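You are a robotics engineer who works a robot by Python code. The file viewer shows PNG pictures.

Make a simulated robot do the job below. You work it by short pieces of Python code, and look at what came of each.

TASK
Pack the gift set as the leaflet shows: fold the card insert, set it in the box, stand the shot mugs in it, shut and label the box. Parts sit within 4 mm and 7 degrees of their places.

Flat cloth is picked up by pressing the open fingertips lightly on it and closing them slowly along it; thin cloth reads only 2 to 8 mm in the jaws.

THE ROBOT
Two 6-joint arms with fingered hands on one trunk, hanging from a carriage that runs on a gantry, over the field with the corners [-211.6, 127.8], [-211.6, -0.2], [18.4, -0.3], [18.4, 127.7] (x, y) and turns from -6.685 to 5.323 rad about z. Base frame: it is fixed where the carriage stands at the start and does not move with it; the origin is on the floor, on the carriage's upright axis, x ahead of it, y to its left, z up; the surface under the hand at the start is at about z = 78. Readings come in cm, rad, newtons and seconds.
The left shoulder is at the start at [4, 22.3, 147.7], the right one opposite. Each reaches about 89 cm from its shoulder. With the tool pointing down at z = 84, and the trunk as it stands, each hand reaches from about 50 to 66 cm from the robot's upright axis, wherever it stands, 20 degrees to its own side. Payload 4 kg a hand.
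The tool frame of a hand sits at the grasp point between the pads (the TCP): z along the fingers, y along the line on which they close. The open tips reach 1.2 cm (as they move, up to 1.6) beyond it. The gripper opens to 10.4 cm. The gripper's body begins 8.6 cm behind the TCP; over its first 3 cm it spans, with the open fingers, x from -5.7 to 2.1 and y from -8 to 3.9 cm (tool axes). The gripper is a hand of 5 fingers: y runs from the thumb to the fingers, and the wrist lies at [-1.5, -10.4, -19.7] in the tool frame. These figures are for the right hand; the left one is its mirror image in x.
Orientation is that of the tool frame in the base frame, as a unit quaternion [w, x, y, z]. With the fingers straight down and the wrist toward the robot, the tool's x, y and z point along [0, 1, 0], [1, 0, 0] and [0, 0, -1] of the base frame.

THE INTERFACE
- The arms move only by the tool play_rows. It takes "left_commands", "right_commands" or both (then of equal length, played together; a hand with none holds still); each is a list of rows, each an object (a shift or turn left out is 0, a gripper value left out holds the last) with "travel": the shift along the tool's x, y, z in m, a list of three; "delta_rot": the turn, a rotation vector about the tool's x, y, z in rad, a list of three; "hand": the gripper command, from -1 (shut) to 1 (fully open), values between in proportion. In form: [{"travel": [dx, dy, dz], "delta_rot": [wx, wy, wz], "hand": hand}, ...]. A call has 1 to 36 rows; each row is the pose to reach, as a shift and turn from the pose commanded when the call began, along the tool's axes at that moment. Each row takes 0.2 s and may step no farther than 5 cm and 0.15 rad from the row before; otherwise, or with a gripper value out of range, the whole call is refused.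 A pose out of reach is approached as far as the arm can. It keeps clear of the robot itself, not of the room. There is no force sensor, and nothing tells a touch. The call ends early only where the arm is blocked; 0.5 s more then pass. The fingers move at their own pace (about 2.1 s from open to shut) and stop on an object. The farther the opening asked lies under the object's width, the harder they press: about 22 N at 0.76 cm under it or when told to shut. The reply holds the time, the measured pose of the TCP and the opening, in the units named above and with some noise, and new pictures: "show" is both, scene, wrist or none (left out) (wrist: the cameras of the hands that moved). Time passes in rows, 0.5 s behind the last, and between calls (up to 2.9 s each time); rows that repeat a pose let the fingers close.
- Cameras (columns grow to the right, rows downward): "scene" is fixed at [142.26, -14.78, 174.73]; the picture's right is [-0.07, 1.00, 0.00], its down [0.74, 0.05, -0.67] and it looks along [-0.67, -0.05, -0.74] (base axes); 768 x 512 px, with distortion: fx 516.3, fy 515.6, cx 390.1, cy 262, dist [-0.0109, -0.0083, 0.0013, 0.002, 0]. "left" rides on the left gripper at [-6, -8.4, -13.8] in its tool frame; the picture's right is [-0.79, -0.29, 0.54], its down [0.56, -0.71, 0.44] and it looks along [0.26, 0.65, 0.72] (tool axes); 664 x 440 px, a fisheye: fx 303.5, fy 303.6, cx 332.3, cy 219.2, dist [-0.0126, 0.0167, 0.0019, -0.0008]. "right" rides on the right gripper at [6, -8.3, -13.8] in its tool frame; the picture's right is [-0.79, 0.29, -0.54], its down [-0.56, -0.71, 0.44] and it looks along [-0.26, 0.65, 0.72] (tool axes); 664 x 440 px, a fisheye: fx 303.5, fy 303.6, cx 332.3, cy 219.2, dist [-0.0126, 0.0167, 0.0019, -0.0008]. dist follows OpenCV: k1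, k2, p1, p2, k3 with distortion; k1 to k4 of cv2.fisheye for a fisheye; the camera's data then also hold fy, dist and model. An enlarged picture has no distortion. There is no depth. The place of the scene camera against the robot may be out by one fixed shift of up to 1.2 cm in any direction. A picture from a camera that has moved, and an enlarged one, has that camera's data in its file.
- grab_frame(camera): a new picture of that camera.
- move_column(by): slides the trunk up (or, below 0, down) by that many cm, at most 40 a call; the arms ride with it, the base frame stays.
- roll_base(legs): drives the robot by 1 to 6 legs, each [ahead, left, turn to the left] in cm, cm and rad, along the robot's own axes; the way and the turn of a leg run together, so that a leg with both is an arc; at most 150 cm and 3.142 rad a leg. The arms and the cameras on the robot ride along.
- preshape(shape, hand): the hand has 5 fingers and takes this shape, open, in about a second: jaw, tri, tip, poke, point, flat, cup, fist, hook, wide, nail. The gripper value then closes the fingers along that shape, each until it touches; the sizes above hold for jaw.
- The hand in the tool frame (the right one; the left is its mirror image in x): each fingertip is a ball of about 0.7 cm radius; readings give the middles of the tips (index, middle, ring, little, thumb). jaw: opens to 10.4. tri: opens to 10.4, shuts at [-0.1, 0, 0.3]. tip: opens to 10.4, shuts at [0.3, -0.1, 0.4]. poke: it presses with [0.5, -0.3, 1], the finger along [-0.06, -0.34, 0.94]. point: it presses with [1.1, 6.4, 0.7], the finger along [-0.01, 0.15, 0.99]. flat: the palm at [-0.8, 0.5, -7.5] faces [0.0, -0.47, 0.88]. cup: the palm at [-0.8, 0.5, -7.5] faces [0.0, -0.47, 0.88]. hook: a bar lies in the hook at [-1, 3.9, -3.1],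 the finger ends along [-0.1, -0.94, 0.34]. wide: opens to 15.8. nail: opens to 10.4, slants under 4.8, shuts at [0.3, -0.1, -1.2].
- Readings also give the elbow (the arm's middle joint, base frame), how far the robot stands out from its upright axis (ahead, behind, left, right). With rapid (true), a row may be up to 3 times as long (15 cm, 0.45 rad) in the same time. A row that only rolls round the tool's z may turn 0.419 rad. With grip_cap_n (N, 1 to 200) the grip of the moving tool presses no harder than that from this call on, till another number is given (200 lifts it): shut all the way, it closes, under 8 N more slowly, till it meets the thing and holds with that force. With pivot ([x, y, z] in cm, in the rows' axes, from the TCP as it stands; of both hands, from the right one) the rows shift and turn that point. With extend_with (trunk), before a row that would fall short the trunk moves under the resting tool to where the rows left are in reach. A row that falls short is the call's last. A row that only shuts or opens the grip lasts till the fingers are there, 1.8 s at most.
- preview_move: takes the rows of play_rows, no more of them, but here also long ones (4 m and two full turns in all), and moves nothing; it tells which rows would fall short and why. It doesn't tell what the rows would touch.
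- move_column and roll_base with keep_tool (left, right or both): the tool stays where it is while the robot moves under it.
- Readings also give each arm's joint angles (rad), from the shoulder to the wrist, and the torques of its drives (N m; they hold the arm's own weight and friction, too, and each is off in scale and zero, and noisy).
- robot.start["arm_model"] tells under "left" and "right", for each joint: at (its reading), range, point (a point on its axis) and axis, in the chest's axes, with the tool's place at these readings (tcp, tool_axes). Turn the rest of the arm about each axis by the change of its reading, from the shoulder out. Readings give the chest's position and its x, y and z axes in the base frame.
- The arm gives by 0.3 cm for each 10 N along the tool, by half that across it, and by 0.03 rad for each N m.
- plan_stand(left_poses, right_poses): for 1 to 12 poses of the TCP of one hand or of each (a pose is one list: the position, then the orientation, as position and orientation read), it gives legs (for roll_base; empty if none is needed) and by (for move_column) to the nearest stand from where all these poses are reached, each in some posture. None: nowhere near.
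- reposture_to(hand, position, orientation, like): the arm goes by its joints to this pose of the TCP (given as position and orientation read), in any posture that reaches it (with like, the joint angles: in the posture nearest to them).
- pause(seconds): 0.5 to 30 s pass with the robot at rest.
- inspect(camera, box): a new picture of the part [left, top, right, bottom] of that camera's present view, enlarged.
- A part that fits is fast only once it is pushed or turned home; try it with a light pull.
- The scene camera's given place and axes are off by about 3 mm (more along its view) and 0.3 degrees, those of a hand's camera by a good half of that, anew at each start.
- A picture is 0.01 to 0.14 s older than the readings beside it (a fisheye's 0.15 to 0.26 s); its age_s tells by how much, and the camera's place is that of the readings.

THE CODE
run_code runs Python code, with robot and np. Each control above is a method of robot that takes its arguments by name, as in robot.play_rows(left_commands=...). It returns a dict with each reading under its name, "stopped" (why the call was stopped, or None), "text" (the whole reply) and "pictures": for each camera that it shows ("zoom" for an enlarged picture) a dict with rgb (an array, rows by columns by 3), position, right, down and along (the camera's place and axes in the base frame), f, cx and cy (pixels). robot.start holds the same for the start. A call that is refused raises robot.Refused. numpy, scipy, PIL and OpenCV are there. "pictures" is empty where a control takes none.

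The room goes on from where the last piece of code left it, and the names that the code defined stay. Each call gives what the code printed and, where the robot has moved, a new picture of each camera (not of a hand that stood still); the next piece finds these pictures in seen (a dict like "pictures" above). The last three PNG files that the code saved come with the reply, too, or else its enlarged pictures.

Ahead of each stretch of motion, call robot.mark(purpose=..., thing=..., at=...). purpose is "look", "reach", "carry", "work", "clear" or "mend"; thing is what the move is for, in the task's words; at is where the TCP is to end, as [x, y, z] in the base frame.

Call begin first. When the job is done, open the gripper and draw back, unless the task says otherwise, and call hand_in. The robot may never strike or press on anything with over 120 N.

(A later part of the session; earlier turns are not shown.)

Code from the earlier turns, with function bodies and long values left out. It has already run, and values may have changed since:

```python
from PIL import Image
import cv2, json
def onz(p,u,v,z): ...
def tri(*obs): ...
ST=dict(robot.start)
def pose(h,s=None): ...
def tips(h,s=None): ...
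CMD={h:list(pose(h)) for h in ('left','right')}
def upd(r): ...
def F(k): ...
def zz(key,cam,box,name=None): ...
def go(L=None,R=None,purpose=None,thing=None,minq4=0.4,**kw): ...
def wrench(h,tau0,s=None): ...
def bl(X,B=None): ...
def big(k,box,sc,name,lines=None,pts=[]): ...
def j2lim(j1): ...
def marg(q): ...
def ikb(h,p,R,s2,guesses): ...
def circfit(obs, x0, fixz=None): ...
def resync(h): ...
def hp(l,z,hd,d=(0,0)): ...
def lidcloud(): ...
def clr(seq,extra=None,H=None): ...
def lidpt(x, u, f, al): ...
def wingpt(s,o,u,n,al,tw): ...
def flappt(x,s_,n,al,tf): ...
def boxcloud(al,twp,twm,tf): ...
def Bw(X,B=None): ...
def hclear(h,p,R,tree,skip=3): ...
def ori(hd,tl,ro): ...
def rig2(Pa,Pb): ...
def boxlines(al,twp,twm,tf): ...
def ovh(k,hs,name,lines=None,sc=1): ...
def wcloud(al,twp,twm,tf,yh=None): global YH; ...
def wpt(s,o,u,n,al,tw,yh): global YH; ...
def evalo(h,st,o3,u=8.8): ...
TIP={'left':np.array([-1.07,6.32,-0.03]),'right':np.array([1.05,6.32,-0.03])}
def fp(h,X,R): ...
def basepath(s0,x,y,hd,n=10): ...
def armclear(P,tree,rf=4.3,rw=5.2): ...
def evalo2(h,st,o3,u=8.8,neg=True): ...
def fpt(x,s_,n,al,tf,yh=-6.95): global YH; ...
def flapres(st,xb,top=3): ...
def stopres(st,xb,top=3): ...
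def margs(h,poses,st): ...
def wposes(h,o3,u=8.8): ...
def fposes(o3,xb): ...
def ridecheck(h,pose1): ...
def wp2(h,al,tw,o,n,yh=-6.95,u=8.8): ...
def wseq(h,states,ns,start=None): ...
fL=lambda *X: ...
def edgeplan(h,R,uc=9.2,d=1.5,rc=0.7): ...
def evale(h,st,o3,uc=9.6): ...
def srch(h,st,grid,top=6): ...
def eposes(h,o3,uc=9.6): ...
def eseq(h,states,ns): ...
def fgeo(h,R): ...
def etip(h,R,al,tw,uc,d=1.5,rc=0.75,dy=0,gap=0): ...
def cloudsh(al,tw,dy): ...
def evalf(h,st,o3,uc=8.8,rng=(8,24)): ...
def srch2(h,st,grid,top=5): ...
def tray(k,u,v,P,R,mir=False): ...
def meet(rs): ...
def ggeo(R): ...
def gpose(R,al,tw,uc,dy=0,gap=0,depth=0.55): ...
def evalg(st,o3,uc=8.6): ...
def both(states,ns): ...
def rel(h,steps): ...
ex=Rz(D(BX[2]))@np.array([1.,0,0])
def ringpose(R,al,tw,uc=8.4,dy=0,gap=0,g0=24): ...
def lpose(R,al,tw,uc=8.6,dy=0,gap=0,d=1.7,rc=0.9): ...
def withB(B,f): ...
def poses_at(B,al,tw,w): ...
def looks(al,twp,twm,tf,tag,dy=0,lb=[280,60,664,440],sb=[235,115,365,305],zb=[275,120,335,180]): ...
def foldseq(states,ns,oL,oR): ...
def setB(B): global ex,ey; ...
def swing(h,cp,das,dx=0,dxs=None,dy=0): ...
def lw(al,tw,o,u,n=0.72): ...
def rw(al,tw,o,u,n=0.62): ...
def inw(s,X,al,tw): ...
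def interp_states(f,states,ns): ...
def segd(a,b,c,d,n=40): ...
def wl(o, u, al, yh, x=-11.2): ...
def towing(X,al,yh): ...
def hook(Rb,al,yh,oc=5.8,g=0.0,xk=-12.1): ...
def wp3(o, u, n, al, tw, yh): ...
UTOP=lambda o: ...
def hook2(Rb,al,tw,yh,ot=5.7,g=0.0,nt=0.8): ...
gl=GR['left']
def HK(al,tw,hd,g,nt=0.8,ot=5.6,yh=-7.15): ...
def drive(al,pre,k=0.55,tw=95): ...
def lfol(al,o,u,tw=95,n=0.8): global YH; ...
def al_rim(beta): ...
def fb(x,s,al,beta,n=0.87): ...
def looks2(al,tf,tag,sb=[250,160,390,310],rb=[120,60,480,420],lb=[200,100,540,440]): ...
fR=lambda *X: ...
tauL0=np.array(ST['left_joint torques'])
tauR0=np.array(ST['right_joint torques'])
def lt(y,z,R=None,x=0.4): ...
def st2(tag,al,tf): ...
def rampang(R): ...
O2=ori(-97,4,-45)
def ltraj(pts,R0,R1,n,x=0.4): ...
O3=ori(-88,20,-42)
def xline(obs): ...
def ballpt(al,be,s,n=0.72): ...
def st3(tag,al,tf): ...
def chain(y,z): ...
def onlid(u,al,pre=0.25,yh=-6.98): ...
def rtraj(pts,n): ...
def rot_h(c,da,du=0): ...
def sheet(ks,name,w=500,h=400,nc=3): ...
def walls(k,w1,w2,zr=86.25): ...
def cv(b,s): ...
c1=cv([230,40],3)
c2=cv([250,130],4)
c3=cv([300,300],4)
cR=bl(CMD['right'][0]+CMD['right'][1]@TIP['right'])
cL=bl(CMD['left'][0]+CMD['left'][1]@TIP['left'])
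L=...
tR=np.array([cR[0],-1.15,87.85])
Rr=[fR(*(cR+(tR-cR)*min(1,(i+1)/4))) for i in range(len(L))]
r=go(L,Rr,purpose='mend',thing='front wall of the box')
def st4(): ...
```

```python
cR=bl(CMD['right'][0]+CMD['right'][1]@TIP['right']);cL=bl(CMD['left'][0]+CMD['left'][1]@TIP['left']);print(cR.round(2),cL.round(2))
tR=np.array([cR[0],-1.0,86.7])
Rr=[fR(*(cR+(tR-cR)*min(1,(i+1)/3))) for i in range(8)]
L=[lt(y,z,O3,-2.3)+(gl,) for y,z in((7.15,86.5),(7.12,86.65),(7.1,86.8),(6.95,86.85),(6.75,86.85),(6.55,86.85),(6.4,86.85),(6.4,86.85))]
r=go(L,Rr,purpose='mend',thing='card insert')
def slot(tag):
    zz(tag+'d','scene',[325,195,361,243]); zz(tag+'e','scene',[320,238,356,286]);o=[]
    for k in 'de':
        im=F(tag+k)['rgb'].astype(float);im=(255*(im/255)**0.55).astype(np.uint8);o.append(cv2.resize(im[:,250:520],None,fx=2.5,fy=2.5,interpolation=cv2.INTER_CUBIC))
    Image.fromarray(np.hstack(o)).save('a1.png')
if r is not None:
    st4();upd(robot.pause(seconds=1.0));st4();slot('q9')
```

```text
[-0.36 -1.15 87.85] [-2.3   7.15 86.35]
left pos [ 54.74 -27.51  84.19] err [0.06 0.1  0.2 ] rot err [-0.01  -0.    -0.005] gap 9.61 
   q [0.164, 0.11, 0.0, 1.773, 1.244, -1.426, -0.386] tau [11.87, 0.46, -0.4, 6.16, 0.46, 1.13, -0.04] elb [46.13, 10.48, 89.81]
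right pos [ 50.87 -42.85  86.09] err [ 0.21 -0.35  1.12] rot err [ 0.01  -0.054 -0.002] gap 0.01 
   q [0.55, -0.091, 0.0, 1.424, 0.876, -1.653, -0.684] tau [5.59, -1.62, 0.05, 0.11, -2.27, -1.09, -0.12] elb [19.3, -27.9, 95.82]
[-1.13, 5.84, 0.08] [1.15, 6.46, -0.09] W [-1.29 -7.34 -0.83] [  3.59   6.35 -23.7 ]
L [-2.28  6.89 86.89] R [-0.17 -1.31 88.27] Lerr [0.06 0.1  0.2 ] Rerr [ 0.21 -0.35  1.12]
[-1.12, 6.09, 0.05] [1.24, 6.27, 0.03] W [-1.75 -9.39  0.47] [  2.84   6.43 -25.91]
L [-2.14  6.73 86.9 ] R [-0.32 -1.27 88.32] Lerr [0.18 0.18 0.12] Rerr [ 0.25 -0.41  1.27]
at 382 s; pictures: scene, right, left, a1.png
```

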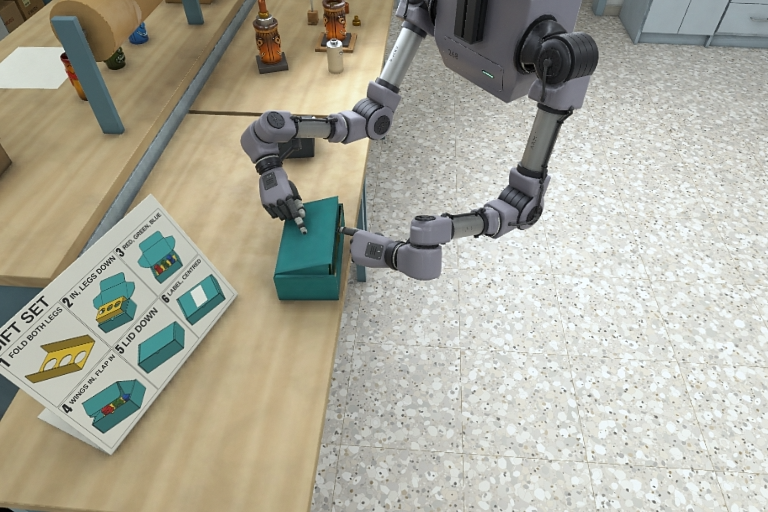

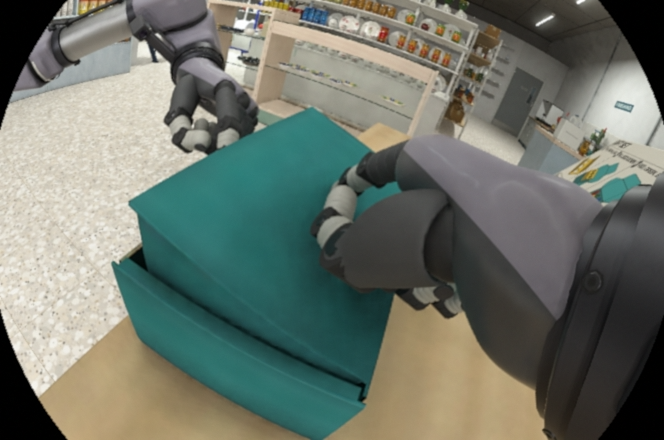

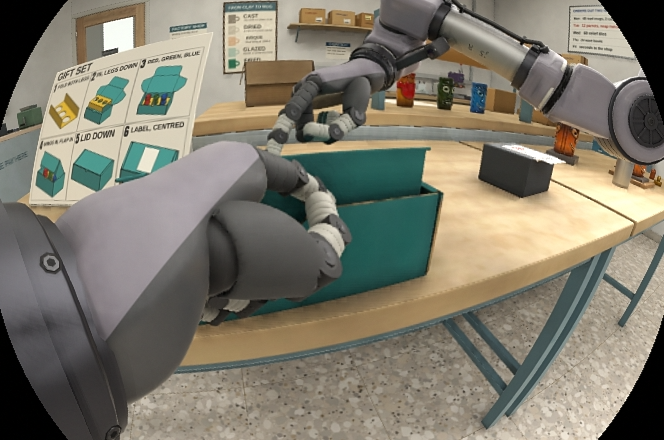

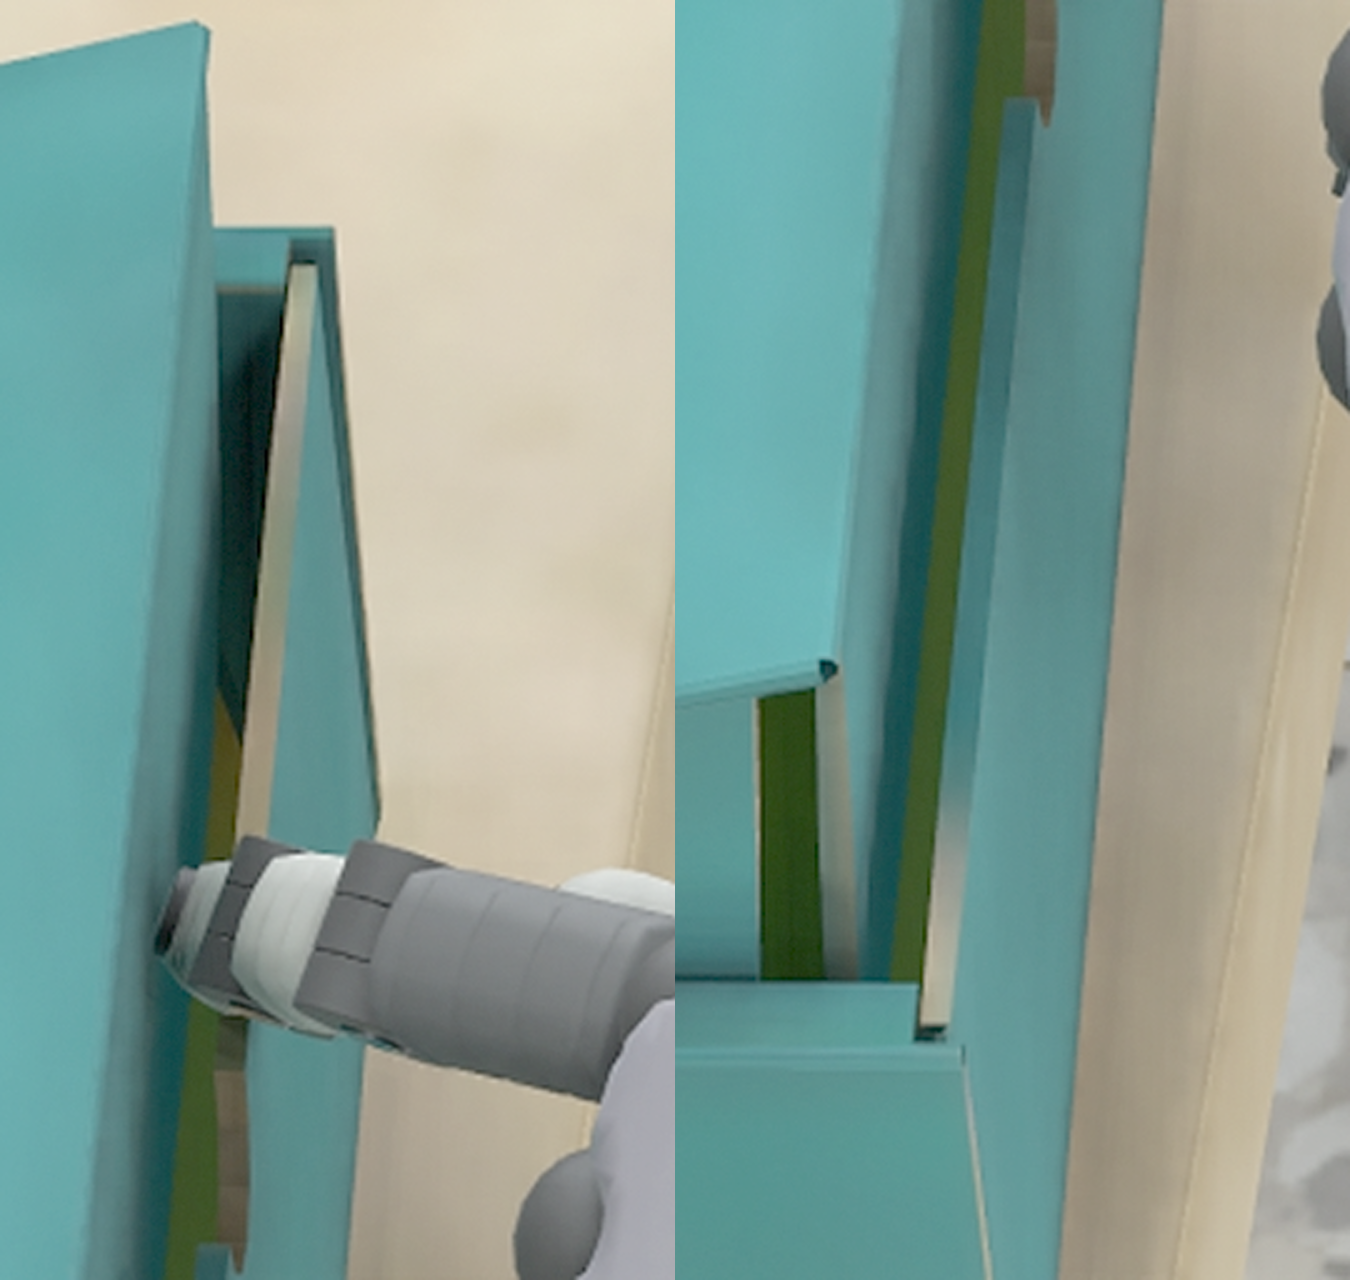

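```python
cR=bl(CMD['right'][0]+CMD['right'][1]@TIP['right'])
tR=np.array([cR[0],-1.15,88.25])
Rr=[fR(*(cR+(tR-cR)*t)) for t in(0.3,0.7,1,1)]
L=[lt(y,86.9,O3,-2.3)+(gl,) for y in(6.45,6.6,6.75,6.8)]
r=go(L,Rr,purpose='mend',thing='card insert')
if r is not None:
    st4();upd(robot.pause(seconds=1.0));st4();slot('q10')
```

```text
left pos [ 54.77 -27.06  84.08] err [0.12 0.16 0.04] rot err [ 0.002 -0.004 -0.006] gap 0.0 
   q [0.157, 0.115, 0.0, 1.785, 1.241, -1.431, -0.375] tau [13.81, 0.51, -0.45, 7.11, 0.81, 1.18, -0.02] elb [45.91, 10.71, 90.18]
right pos [ 50.89 -42.64  86.97] err [0.22 0.01 0.45] rot err [ 0.002 -0.014 -0.008] gap 9.57 
   q [0.564, -0.108, 0.0, 1.44, 0.829, -1.689, -0.649] tau [13.43, -1.44, 0.15, 5.25, -0.49, -1.23, -0.09] elb [20.2, -27.84, 96.09]
[-1.24, 6.62, -0.15] [1.13, 5.77, 0.08] W [-0.41 -6.45  2.52] [-2.67  6.   -6.93]
L [-2.2   6.66 87.21] R [-0.68 -1.14 88.59] Lerr [0.12 0.16 0.04] Rerr [0.22 0.01 0.45]
[-1.22, 6.57, -0.1] [1.17, 5.97, 0.04] W [-2.09 -4.08  2.15] [-0.19  5.94 -6.17]
L [-2.17  6.69 87.21] R [-0.56 -1.05 88.59] Lerr [0.12 0.16 0.08] Rerr [0.16 0.05 0.37]
at 384 s; pictures: scene, right, left, a1.png
```

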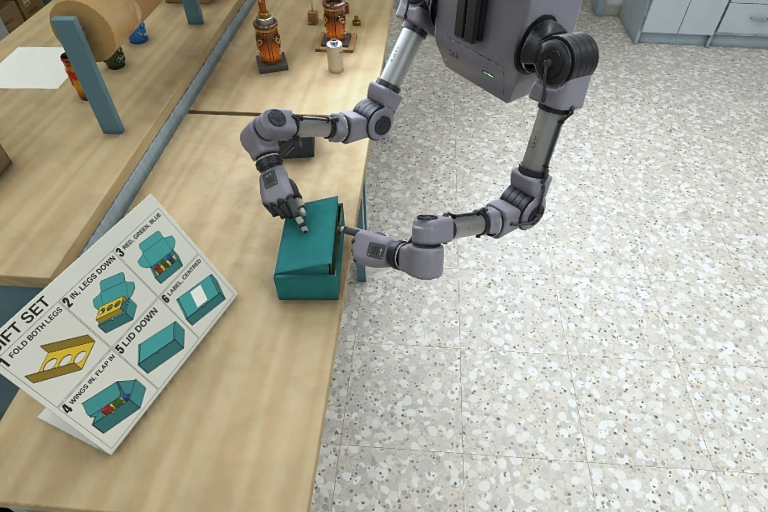

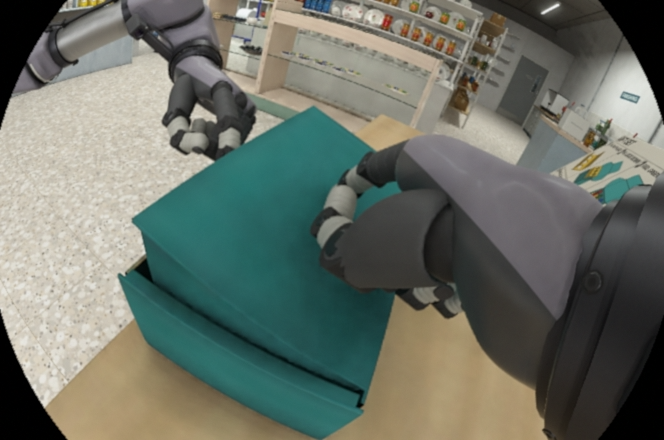

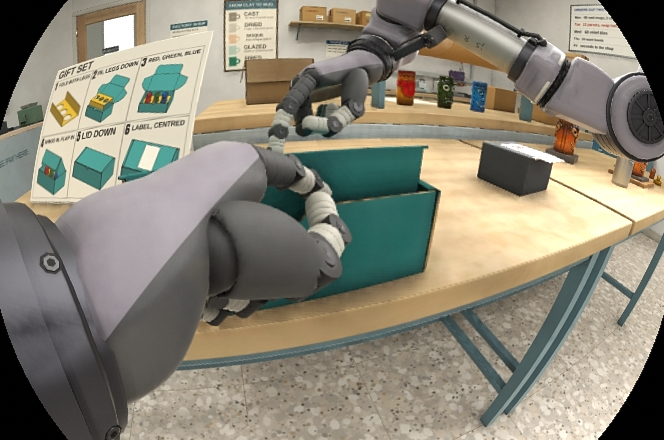

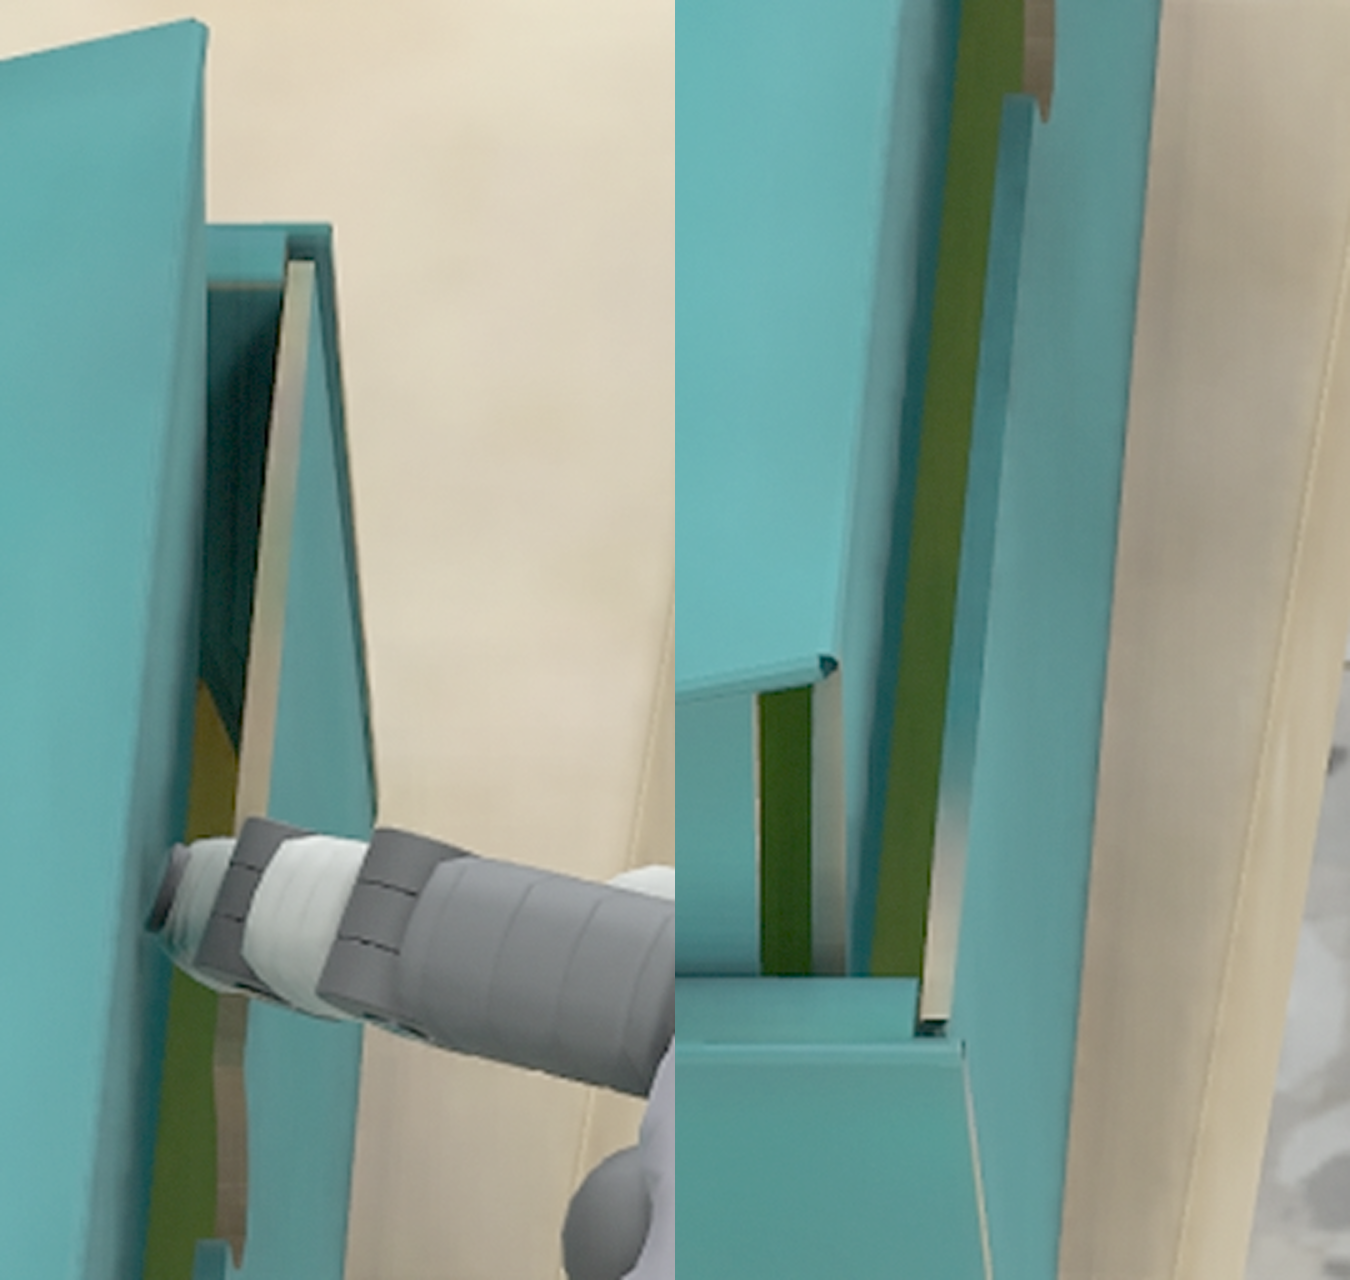

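```python
cR=bl(CMD['right'][0]+CMD['right'][1]@TIP['right'])
tR=np.array([cR[0],-1.2,88.65])
Rr=[fR(*(cR+(tR-cR)*t)) for t in(0.5,1,1)]
L=[lt(y,z,O3,-2.3)+(gl,) for y,z in((6.8,87.0),(6.82,87.2),(6.85,87.35))]
r=go(L,Rr,purpose='mend',thing='card insert')
if r is not None:
    st4();slot('q11')
```

```text
left pos [ 54.73 -26.95  84.48] err [ 0.08  0.22 -0.01] rot err [-0.001  0.001 -0.004] gap 0.0 
   q [0.157, 0.119, 0.0, 1.799, 1.243, -1.431, -0.361] tau [12.21, 0.91, -0.43, 7.42, 0.82, 0.75, 0.0] elb [46.25, 10.71, 90.06]
right pos [ 50.66 -42.69  87.08] err [-0.02  0.01  0.16] rot err [ 0.003 -0.004 -0.001] gap 9.57 
   q [0.571, -0.11, 0.0, 1.438, 0.822, -1.702, -0.648] tau [17.12, -3.02, 0.01, 6.89, 0.35, 0.12, 0.05] elb [20.34, -27.7, 96.11]
[-1.12, 6.16, 0.1] [1.13, 6.11, 0.1] W [-1.53 -3.38  2.95] [ 2.19  4.34 -2.79]
L [-2.26  7.12 87.23] R [-0.58 -1.1  88.7 ] Lerr [ 0.08  0.22 -0.01] Rerr [-0.02  0.01  0.16]
at 385 s; pictures: scene, left, a1.png
```

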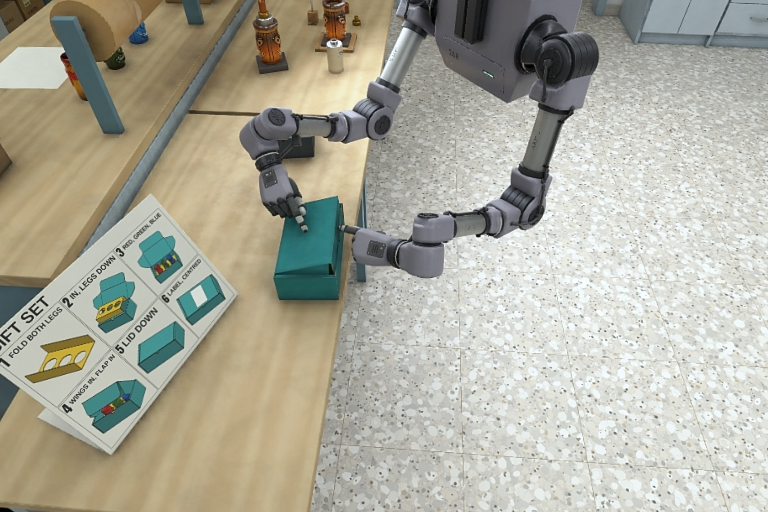

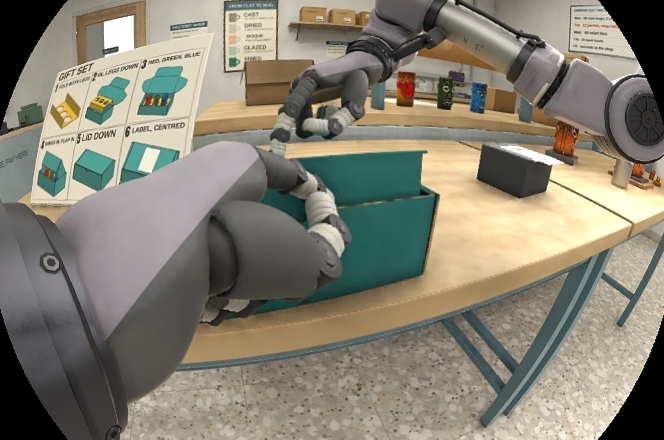

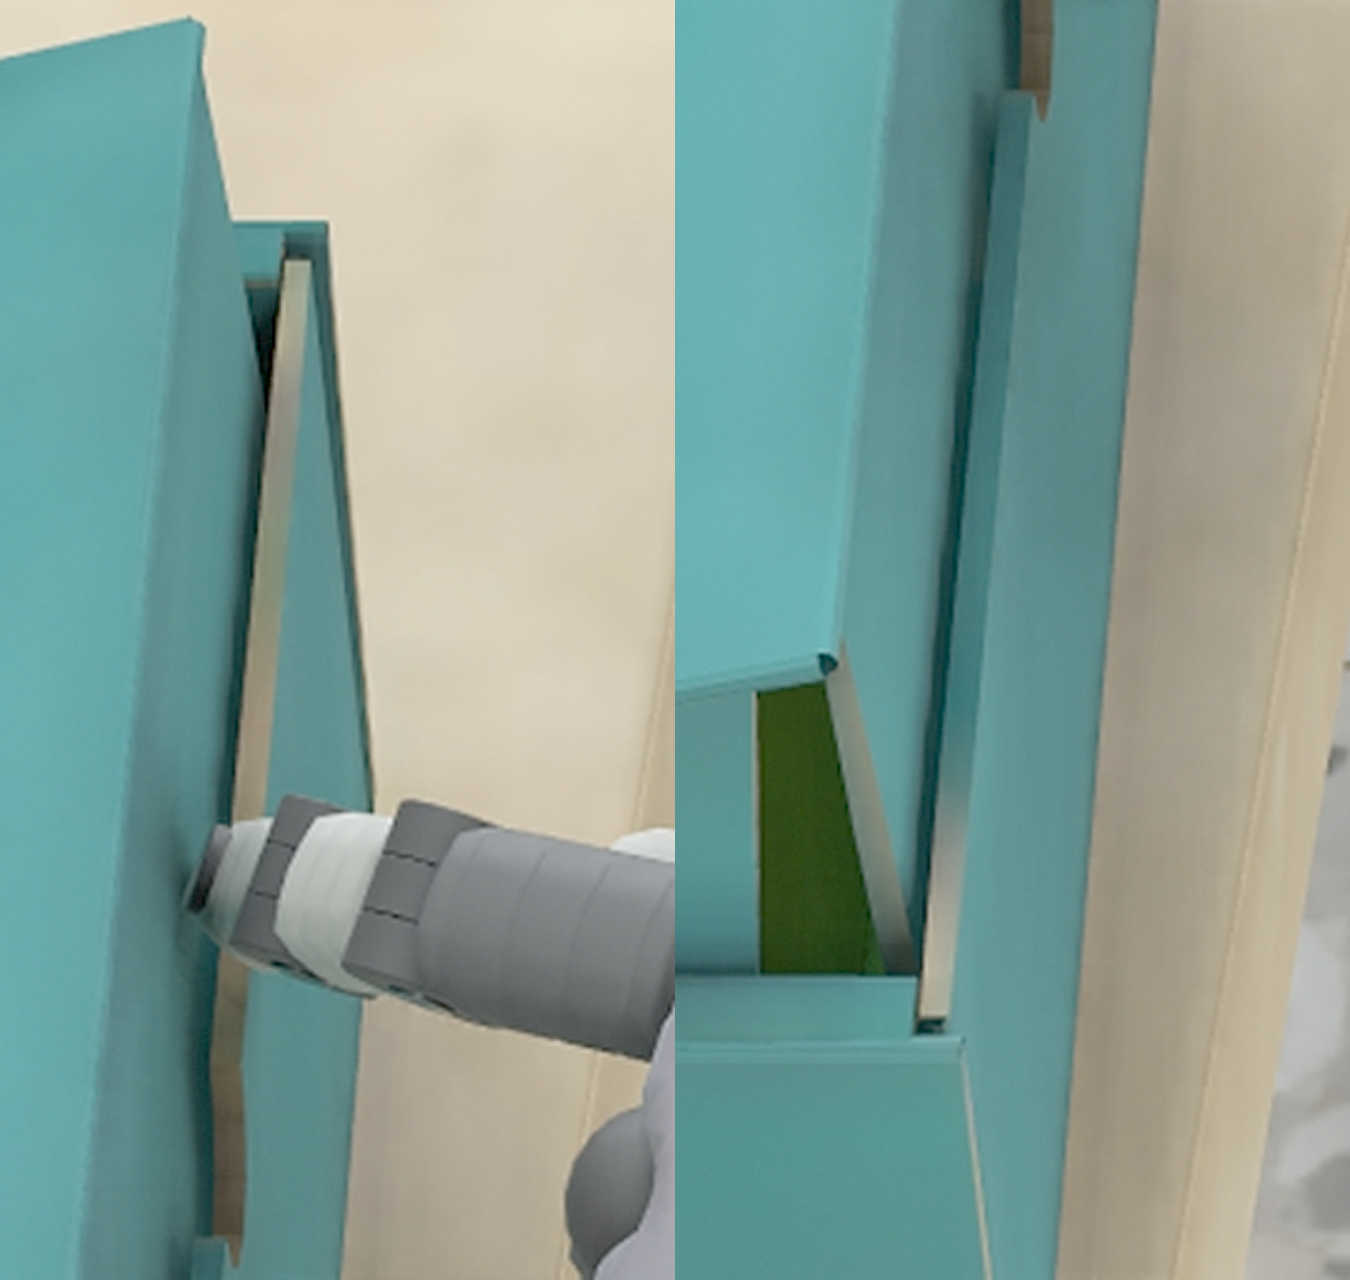

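```python
cs=lambda u,v,o=0:(250+(u-o+.5)/2.5-.5,(v+.5)/2.5-.5)
a,d,n=walls('q10d',cs(287,262),cs(196,1240));X=onz(F('q10d'),*cs(205,678),82.45);print('-x end',((X-a)@d).round(2),((X-a)@n).round(2),np.degrees(np.arctan2(d[1],d[0])))
a,d,n=walls('q11e',cs(1000,92,675),cs(918,1015,675));X=onz(F('q11e'),*cs(865,972,675),82.45);print('+x end',((X-a)@d).round(2),((X-a)@n).round(2),np.degrees(np.arctan2(d[1],d[0])))
zz('q11z','scene',[328,266,346,278]);im=F('q11z')['rgb'].astype(float);Image.fromarray((255*(im/255)**0.5).astype(np.uint8)).save('a1.png')
a,d,n=walls('s1',c1(872,92),c1(831,1086))
for nm,uv,z in(('side wall -x back end',(128,88),86.25),('roll-over back end',(137,110),86.25),('roll-over front end',(866,95),86.25),('side wall front end',(888,70),86.25),('wall outer',(885,92),86.25)):
    print(nm,((onz(F('s1'),*c1(*uv),z)-a)@n).round(2))
big('s1',[240,50,330,190],8,'a2.png');big('s1',[470,50,560,190],8,'a3.png')
```

```text
-x end 1.78 -0.94 4.09265174436806
+x end 7.13 -1.01 4.273515930495552
side wall -x back end -13.64
roll-over back end -13.42
roll-over front end -0.11
side wall front end 0.28
wall outer 0.24
at 385 s; pictures: a1.png, a2.png, a3.png
```

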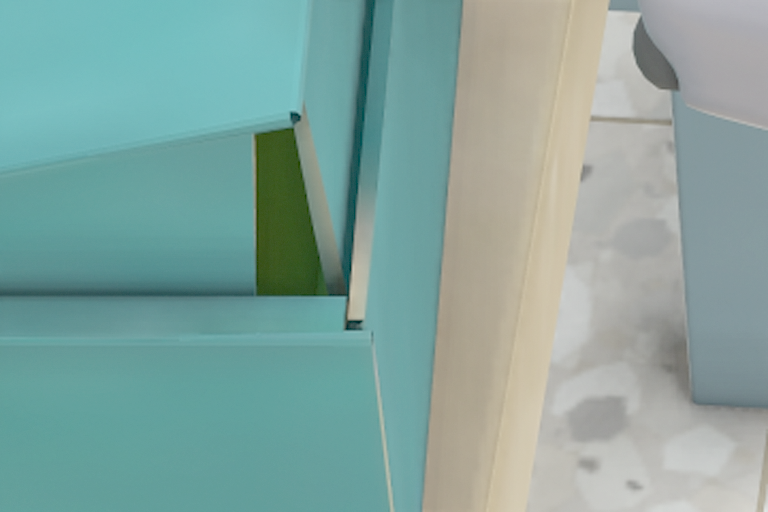

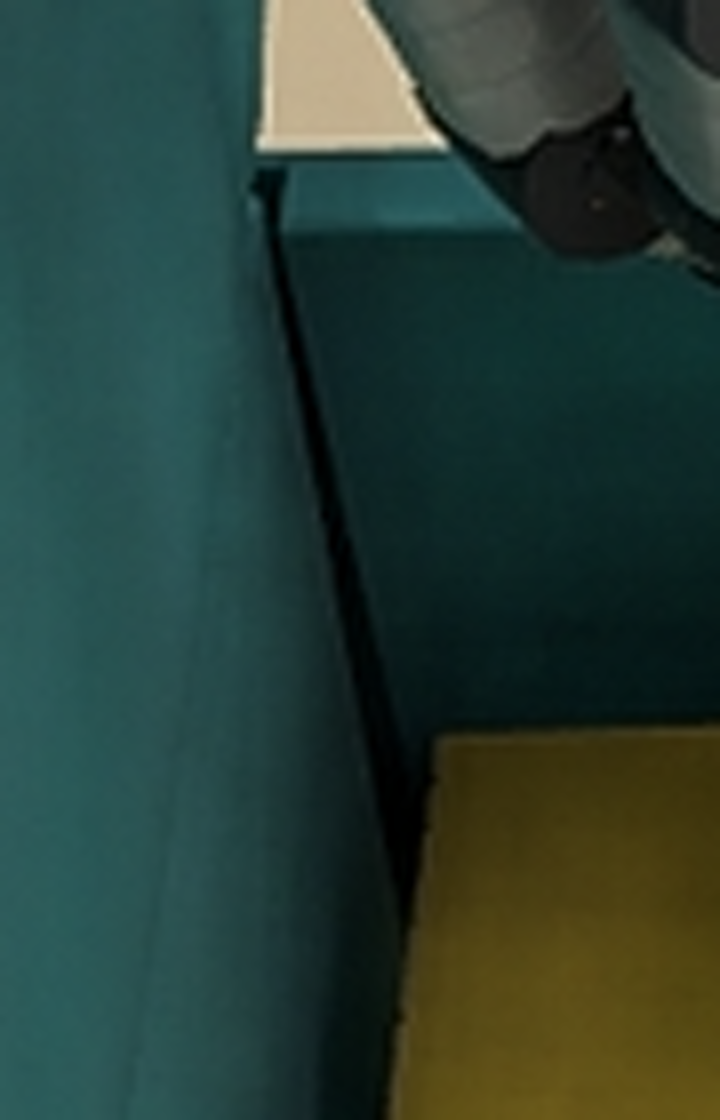

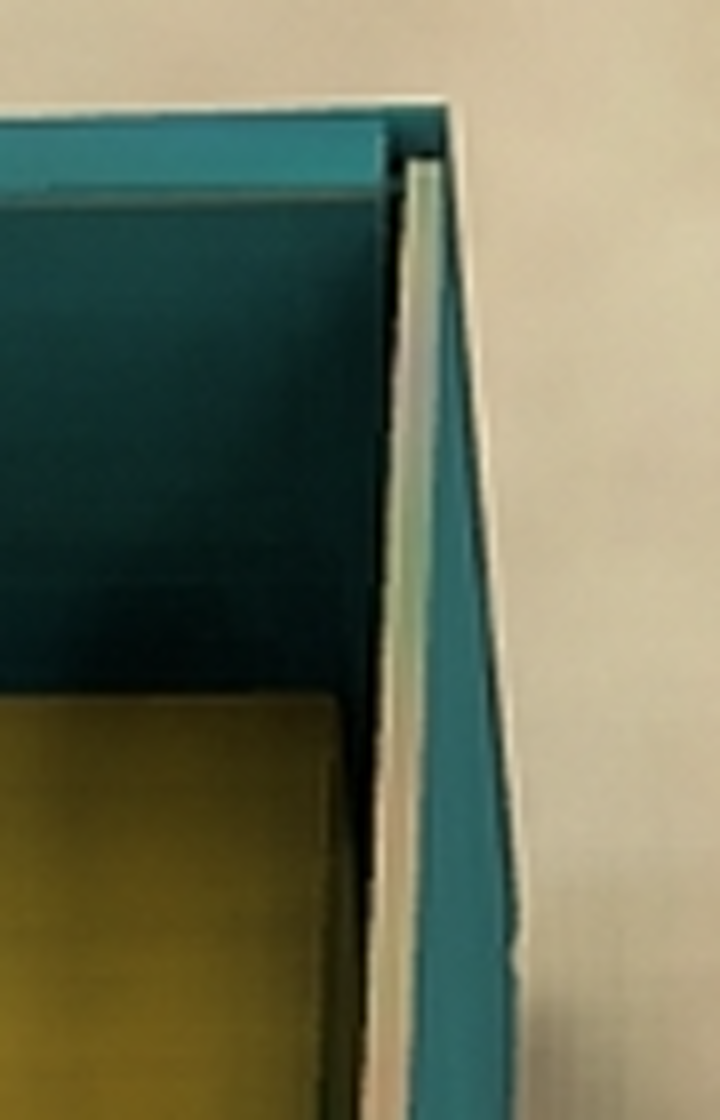

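```python
sheet(['ins','rins','r2ins','l2ins','s3','s7','s46','r46','s45'],'a1.png',w=600,h=450)
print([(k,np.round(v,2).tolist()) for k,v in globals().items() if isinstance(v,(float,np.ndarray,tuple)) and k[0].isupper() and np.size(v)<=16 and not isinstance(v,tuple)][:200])
```

```text
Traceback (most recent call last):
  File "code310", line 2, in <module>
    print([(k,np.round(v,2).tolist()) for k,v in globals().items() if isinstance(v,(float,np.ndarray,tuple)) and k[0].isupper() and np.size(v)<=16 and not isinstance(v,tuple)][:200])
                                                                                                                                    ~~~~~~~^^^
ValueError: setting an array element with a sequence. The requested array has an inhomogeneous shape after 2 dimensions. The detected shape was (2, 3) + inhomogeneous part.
at 385 s; pictures: a1.png
```

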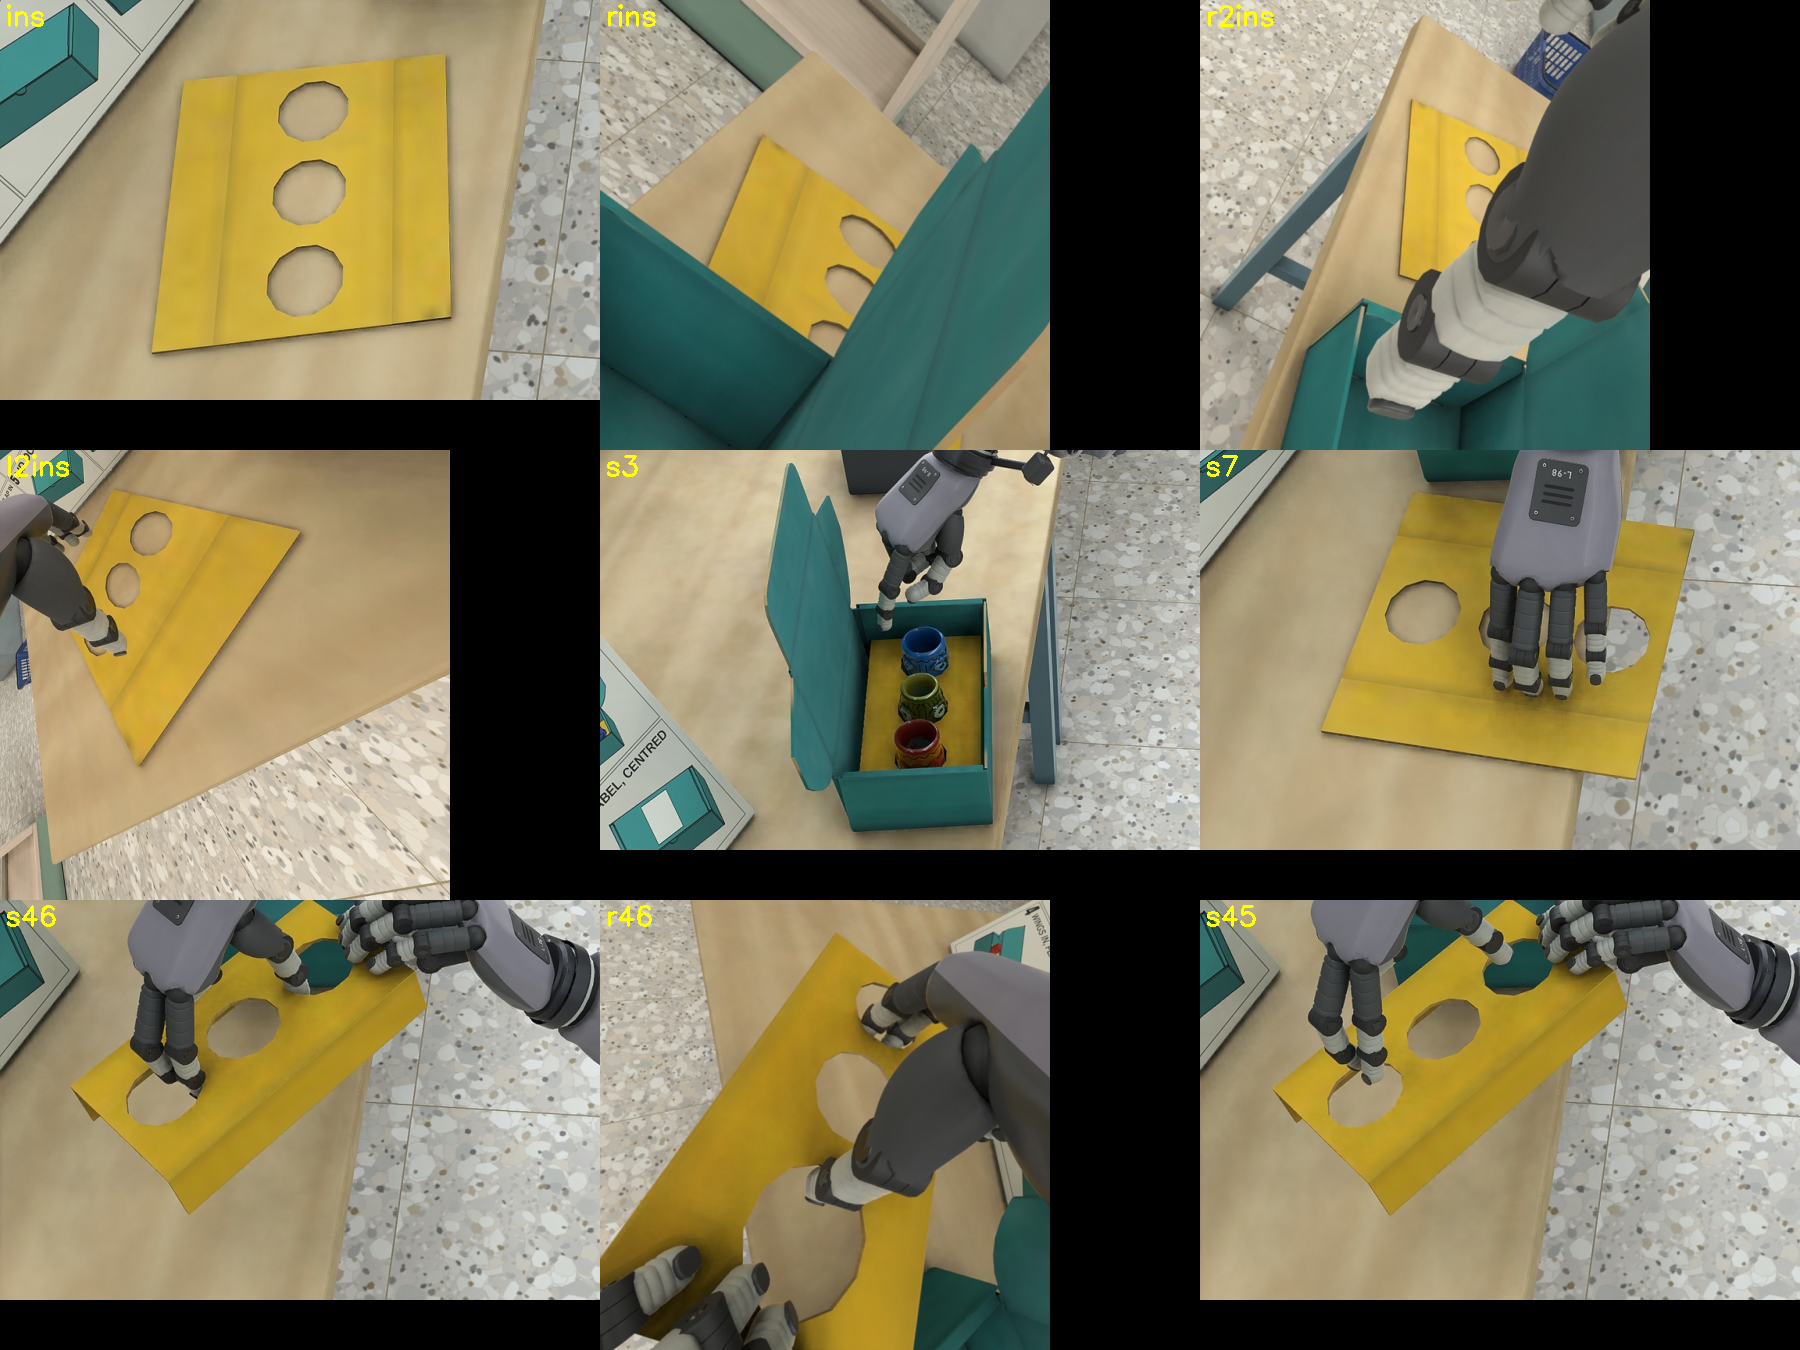

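```python
p=F('ins');s=768/600
P={n:onz(p,u*s,v*s,78.25) for n,(u,v) in dict(a=(184,81),b=(445,55),c=(451,317),d=(152,352),c1=(237,76),c2=(395,60),c3=(393,324),c4=(214,345)).items()}
dd=lambda a,b:round(float(np.linalg.norm(P[a]-P[b])),2)
print('width',dd('a','b'),dd('c','d'),'len',dd('a','d'),dd('b','c'),'legs',dd('a','c1'),dd('b','c2'),dd('c','c3'),dd('d','c4'),'top',dd('c1','c2'),dd('c3','c4'))
big('q4s',[410,140,480,230],10,'a1.png')
for k in('q3s','q5s','q6s'): print(k,F(k)['f'])
big('q3s',[390,140,460,230],10,'a2.png')
im=F('q10d')['rgb'].astype(float);Image.fromarray((255*(im/255)**0.5).astype(np.uint8)[80:340,300:420]).resize((600,1300),Image.BICUBIC).save('a3.png')
```

```text
width 19.88 19.9 len 21.4 21.35 legs 3.99 3.85 3.91 4.07 top 12.04 11.92
q3s 1755.7
q5s 1755.7
q6s 1755.7
at 385 s; pictures: a1.png, a2.png, a3.png
```

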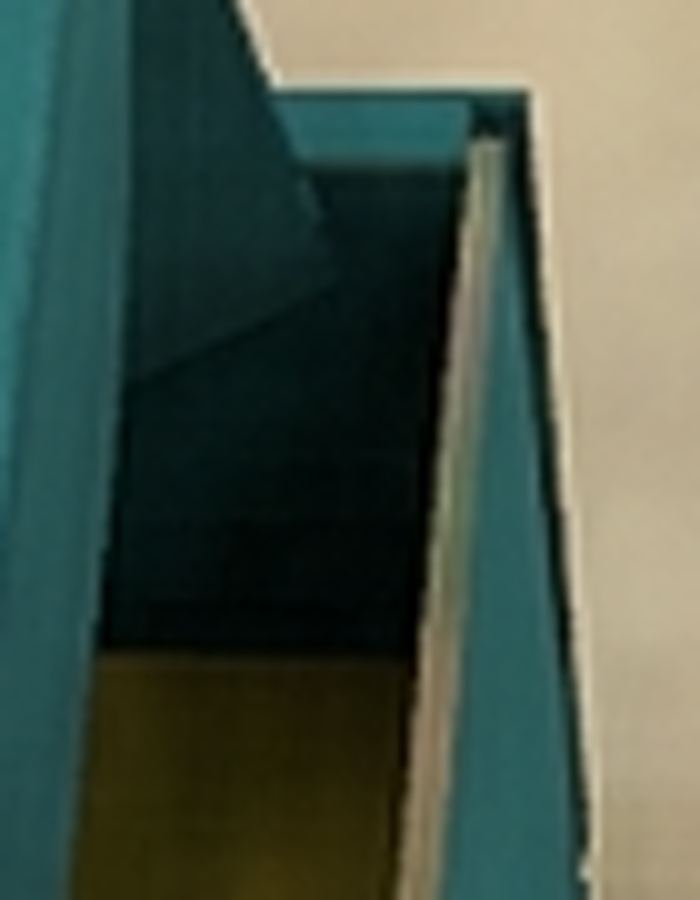

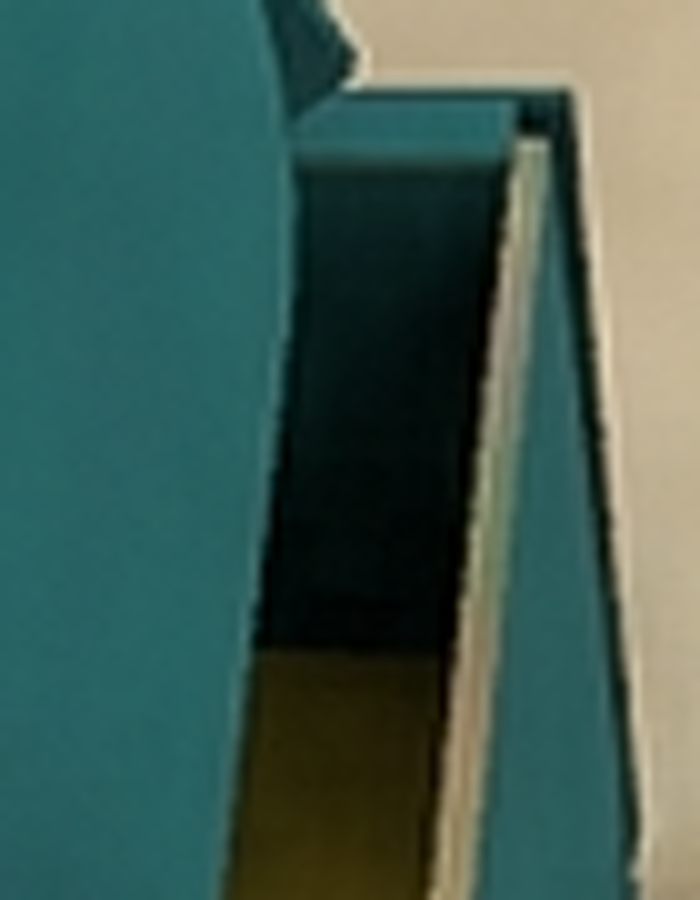

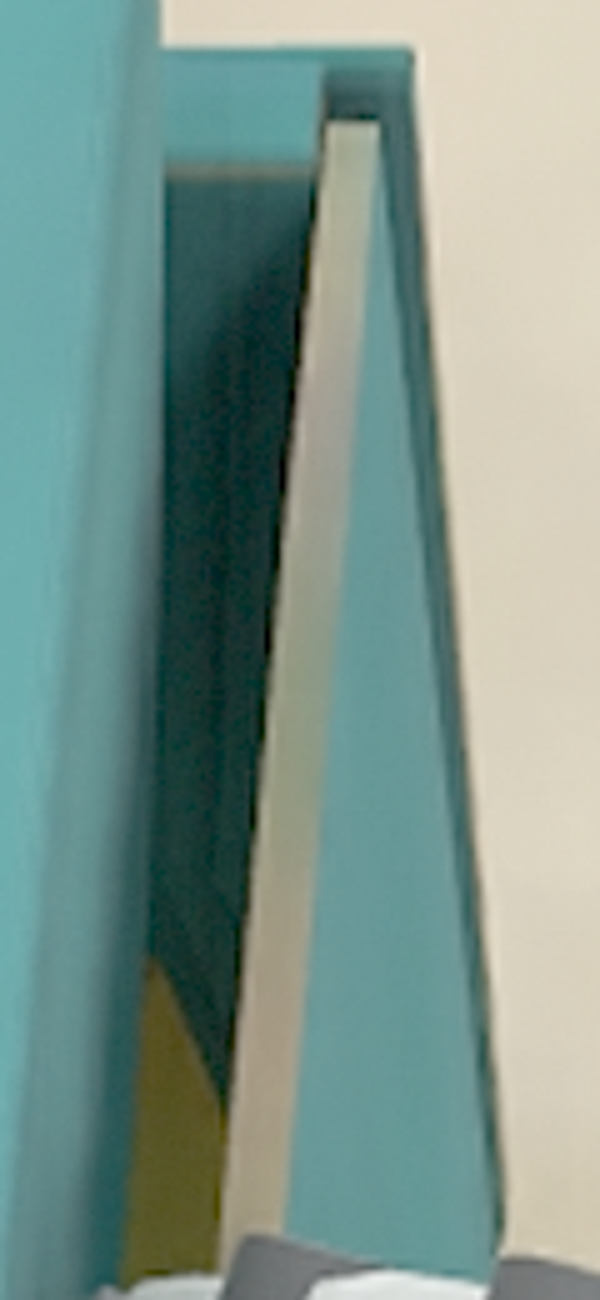

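```python
from scipy.optimize import brentq
def cal(k,w1,w2,e1,e2):
    p=F(k);zr=brentq(lambda z:np.linalg.norm(onz(p,*w1,z)-onz(p,*w2,z))-24.0,84,88)
    a,d,n=walls(k,w1,w2,zr)
    xs=lambda E,z:np.mean([(onz(p,*e,z)-a)@d for e in E])
    zi=brentq(lambda z:xs(e2,z)-xs(e1,z)-21.38,80,85)
    print(k,'rim',round(zr,2),'ins',round(zi,2),'dz',round(zr-zi,2),'x',[round((onz(p,*e,zi)-a)@d,2) for e in e1+e2],'y',[round((onz(p,*e,zi)-a)@n,2) for e in e1+e2],'cam',((p['position']-a)@d).round(1),((p['position']-a)@n).round(1),p['position'][2].round(1))
cal('k6l',c3(1425,449),c3(141,501),[c3(905,336),c3(1058,459)],[c3(216,293),c3(213,497)])
cal('r53',(533/2,757/2),(980/2,143/2),[(631/2,675/2),(981/2,797/2)],[(950/2,210/2),(1108/2,320/2)])
sheet(['m0l','k6b','m2l','n0l','m1l','k5l'],'a1.png',w=600,h=600)
```

```text
k6l rim 86.22 ins 82.47 dz 3.76 x [np.float64(1.19), np.float64(1.54), np.float64(22.69), np.float64(22.8)] y [np.float64(-7.01), np.float64(-2.78), np.float64(-12.65), np.float64(-2.69)] cam 19.3 10.6 101.2
r53 rim 86.68 ins 82.73 dz 3.95 x [np.float64(1.13), np.float64(1.12), np.float64(22.44), np.float64(22.57)] y [np.float64(-0.8), np.float64(-12.87), np.float64(-0.78), np.float64(-12.53)] cam 3.6 -0.2 104.2
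at 385 s; pictures: a1.png
```

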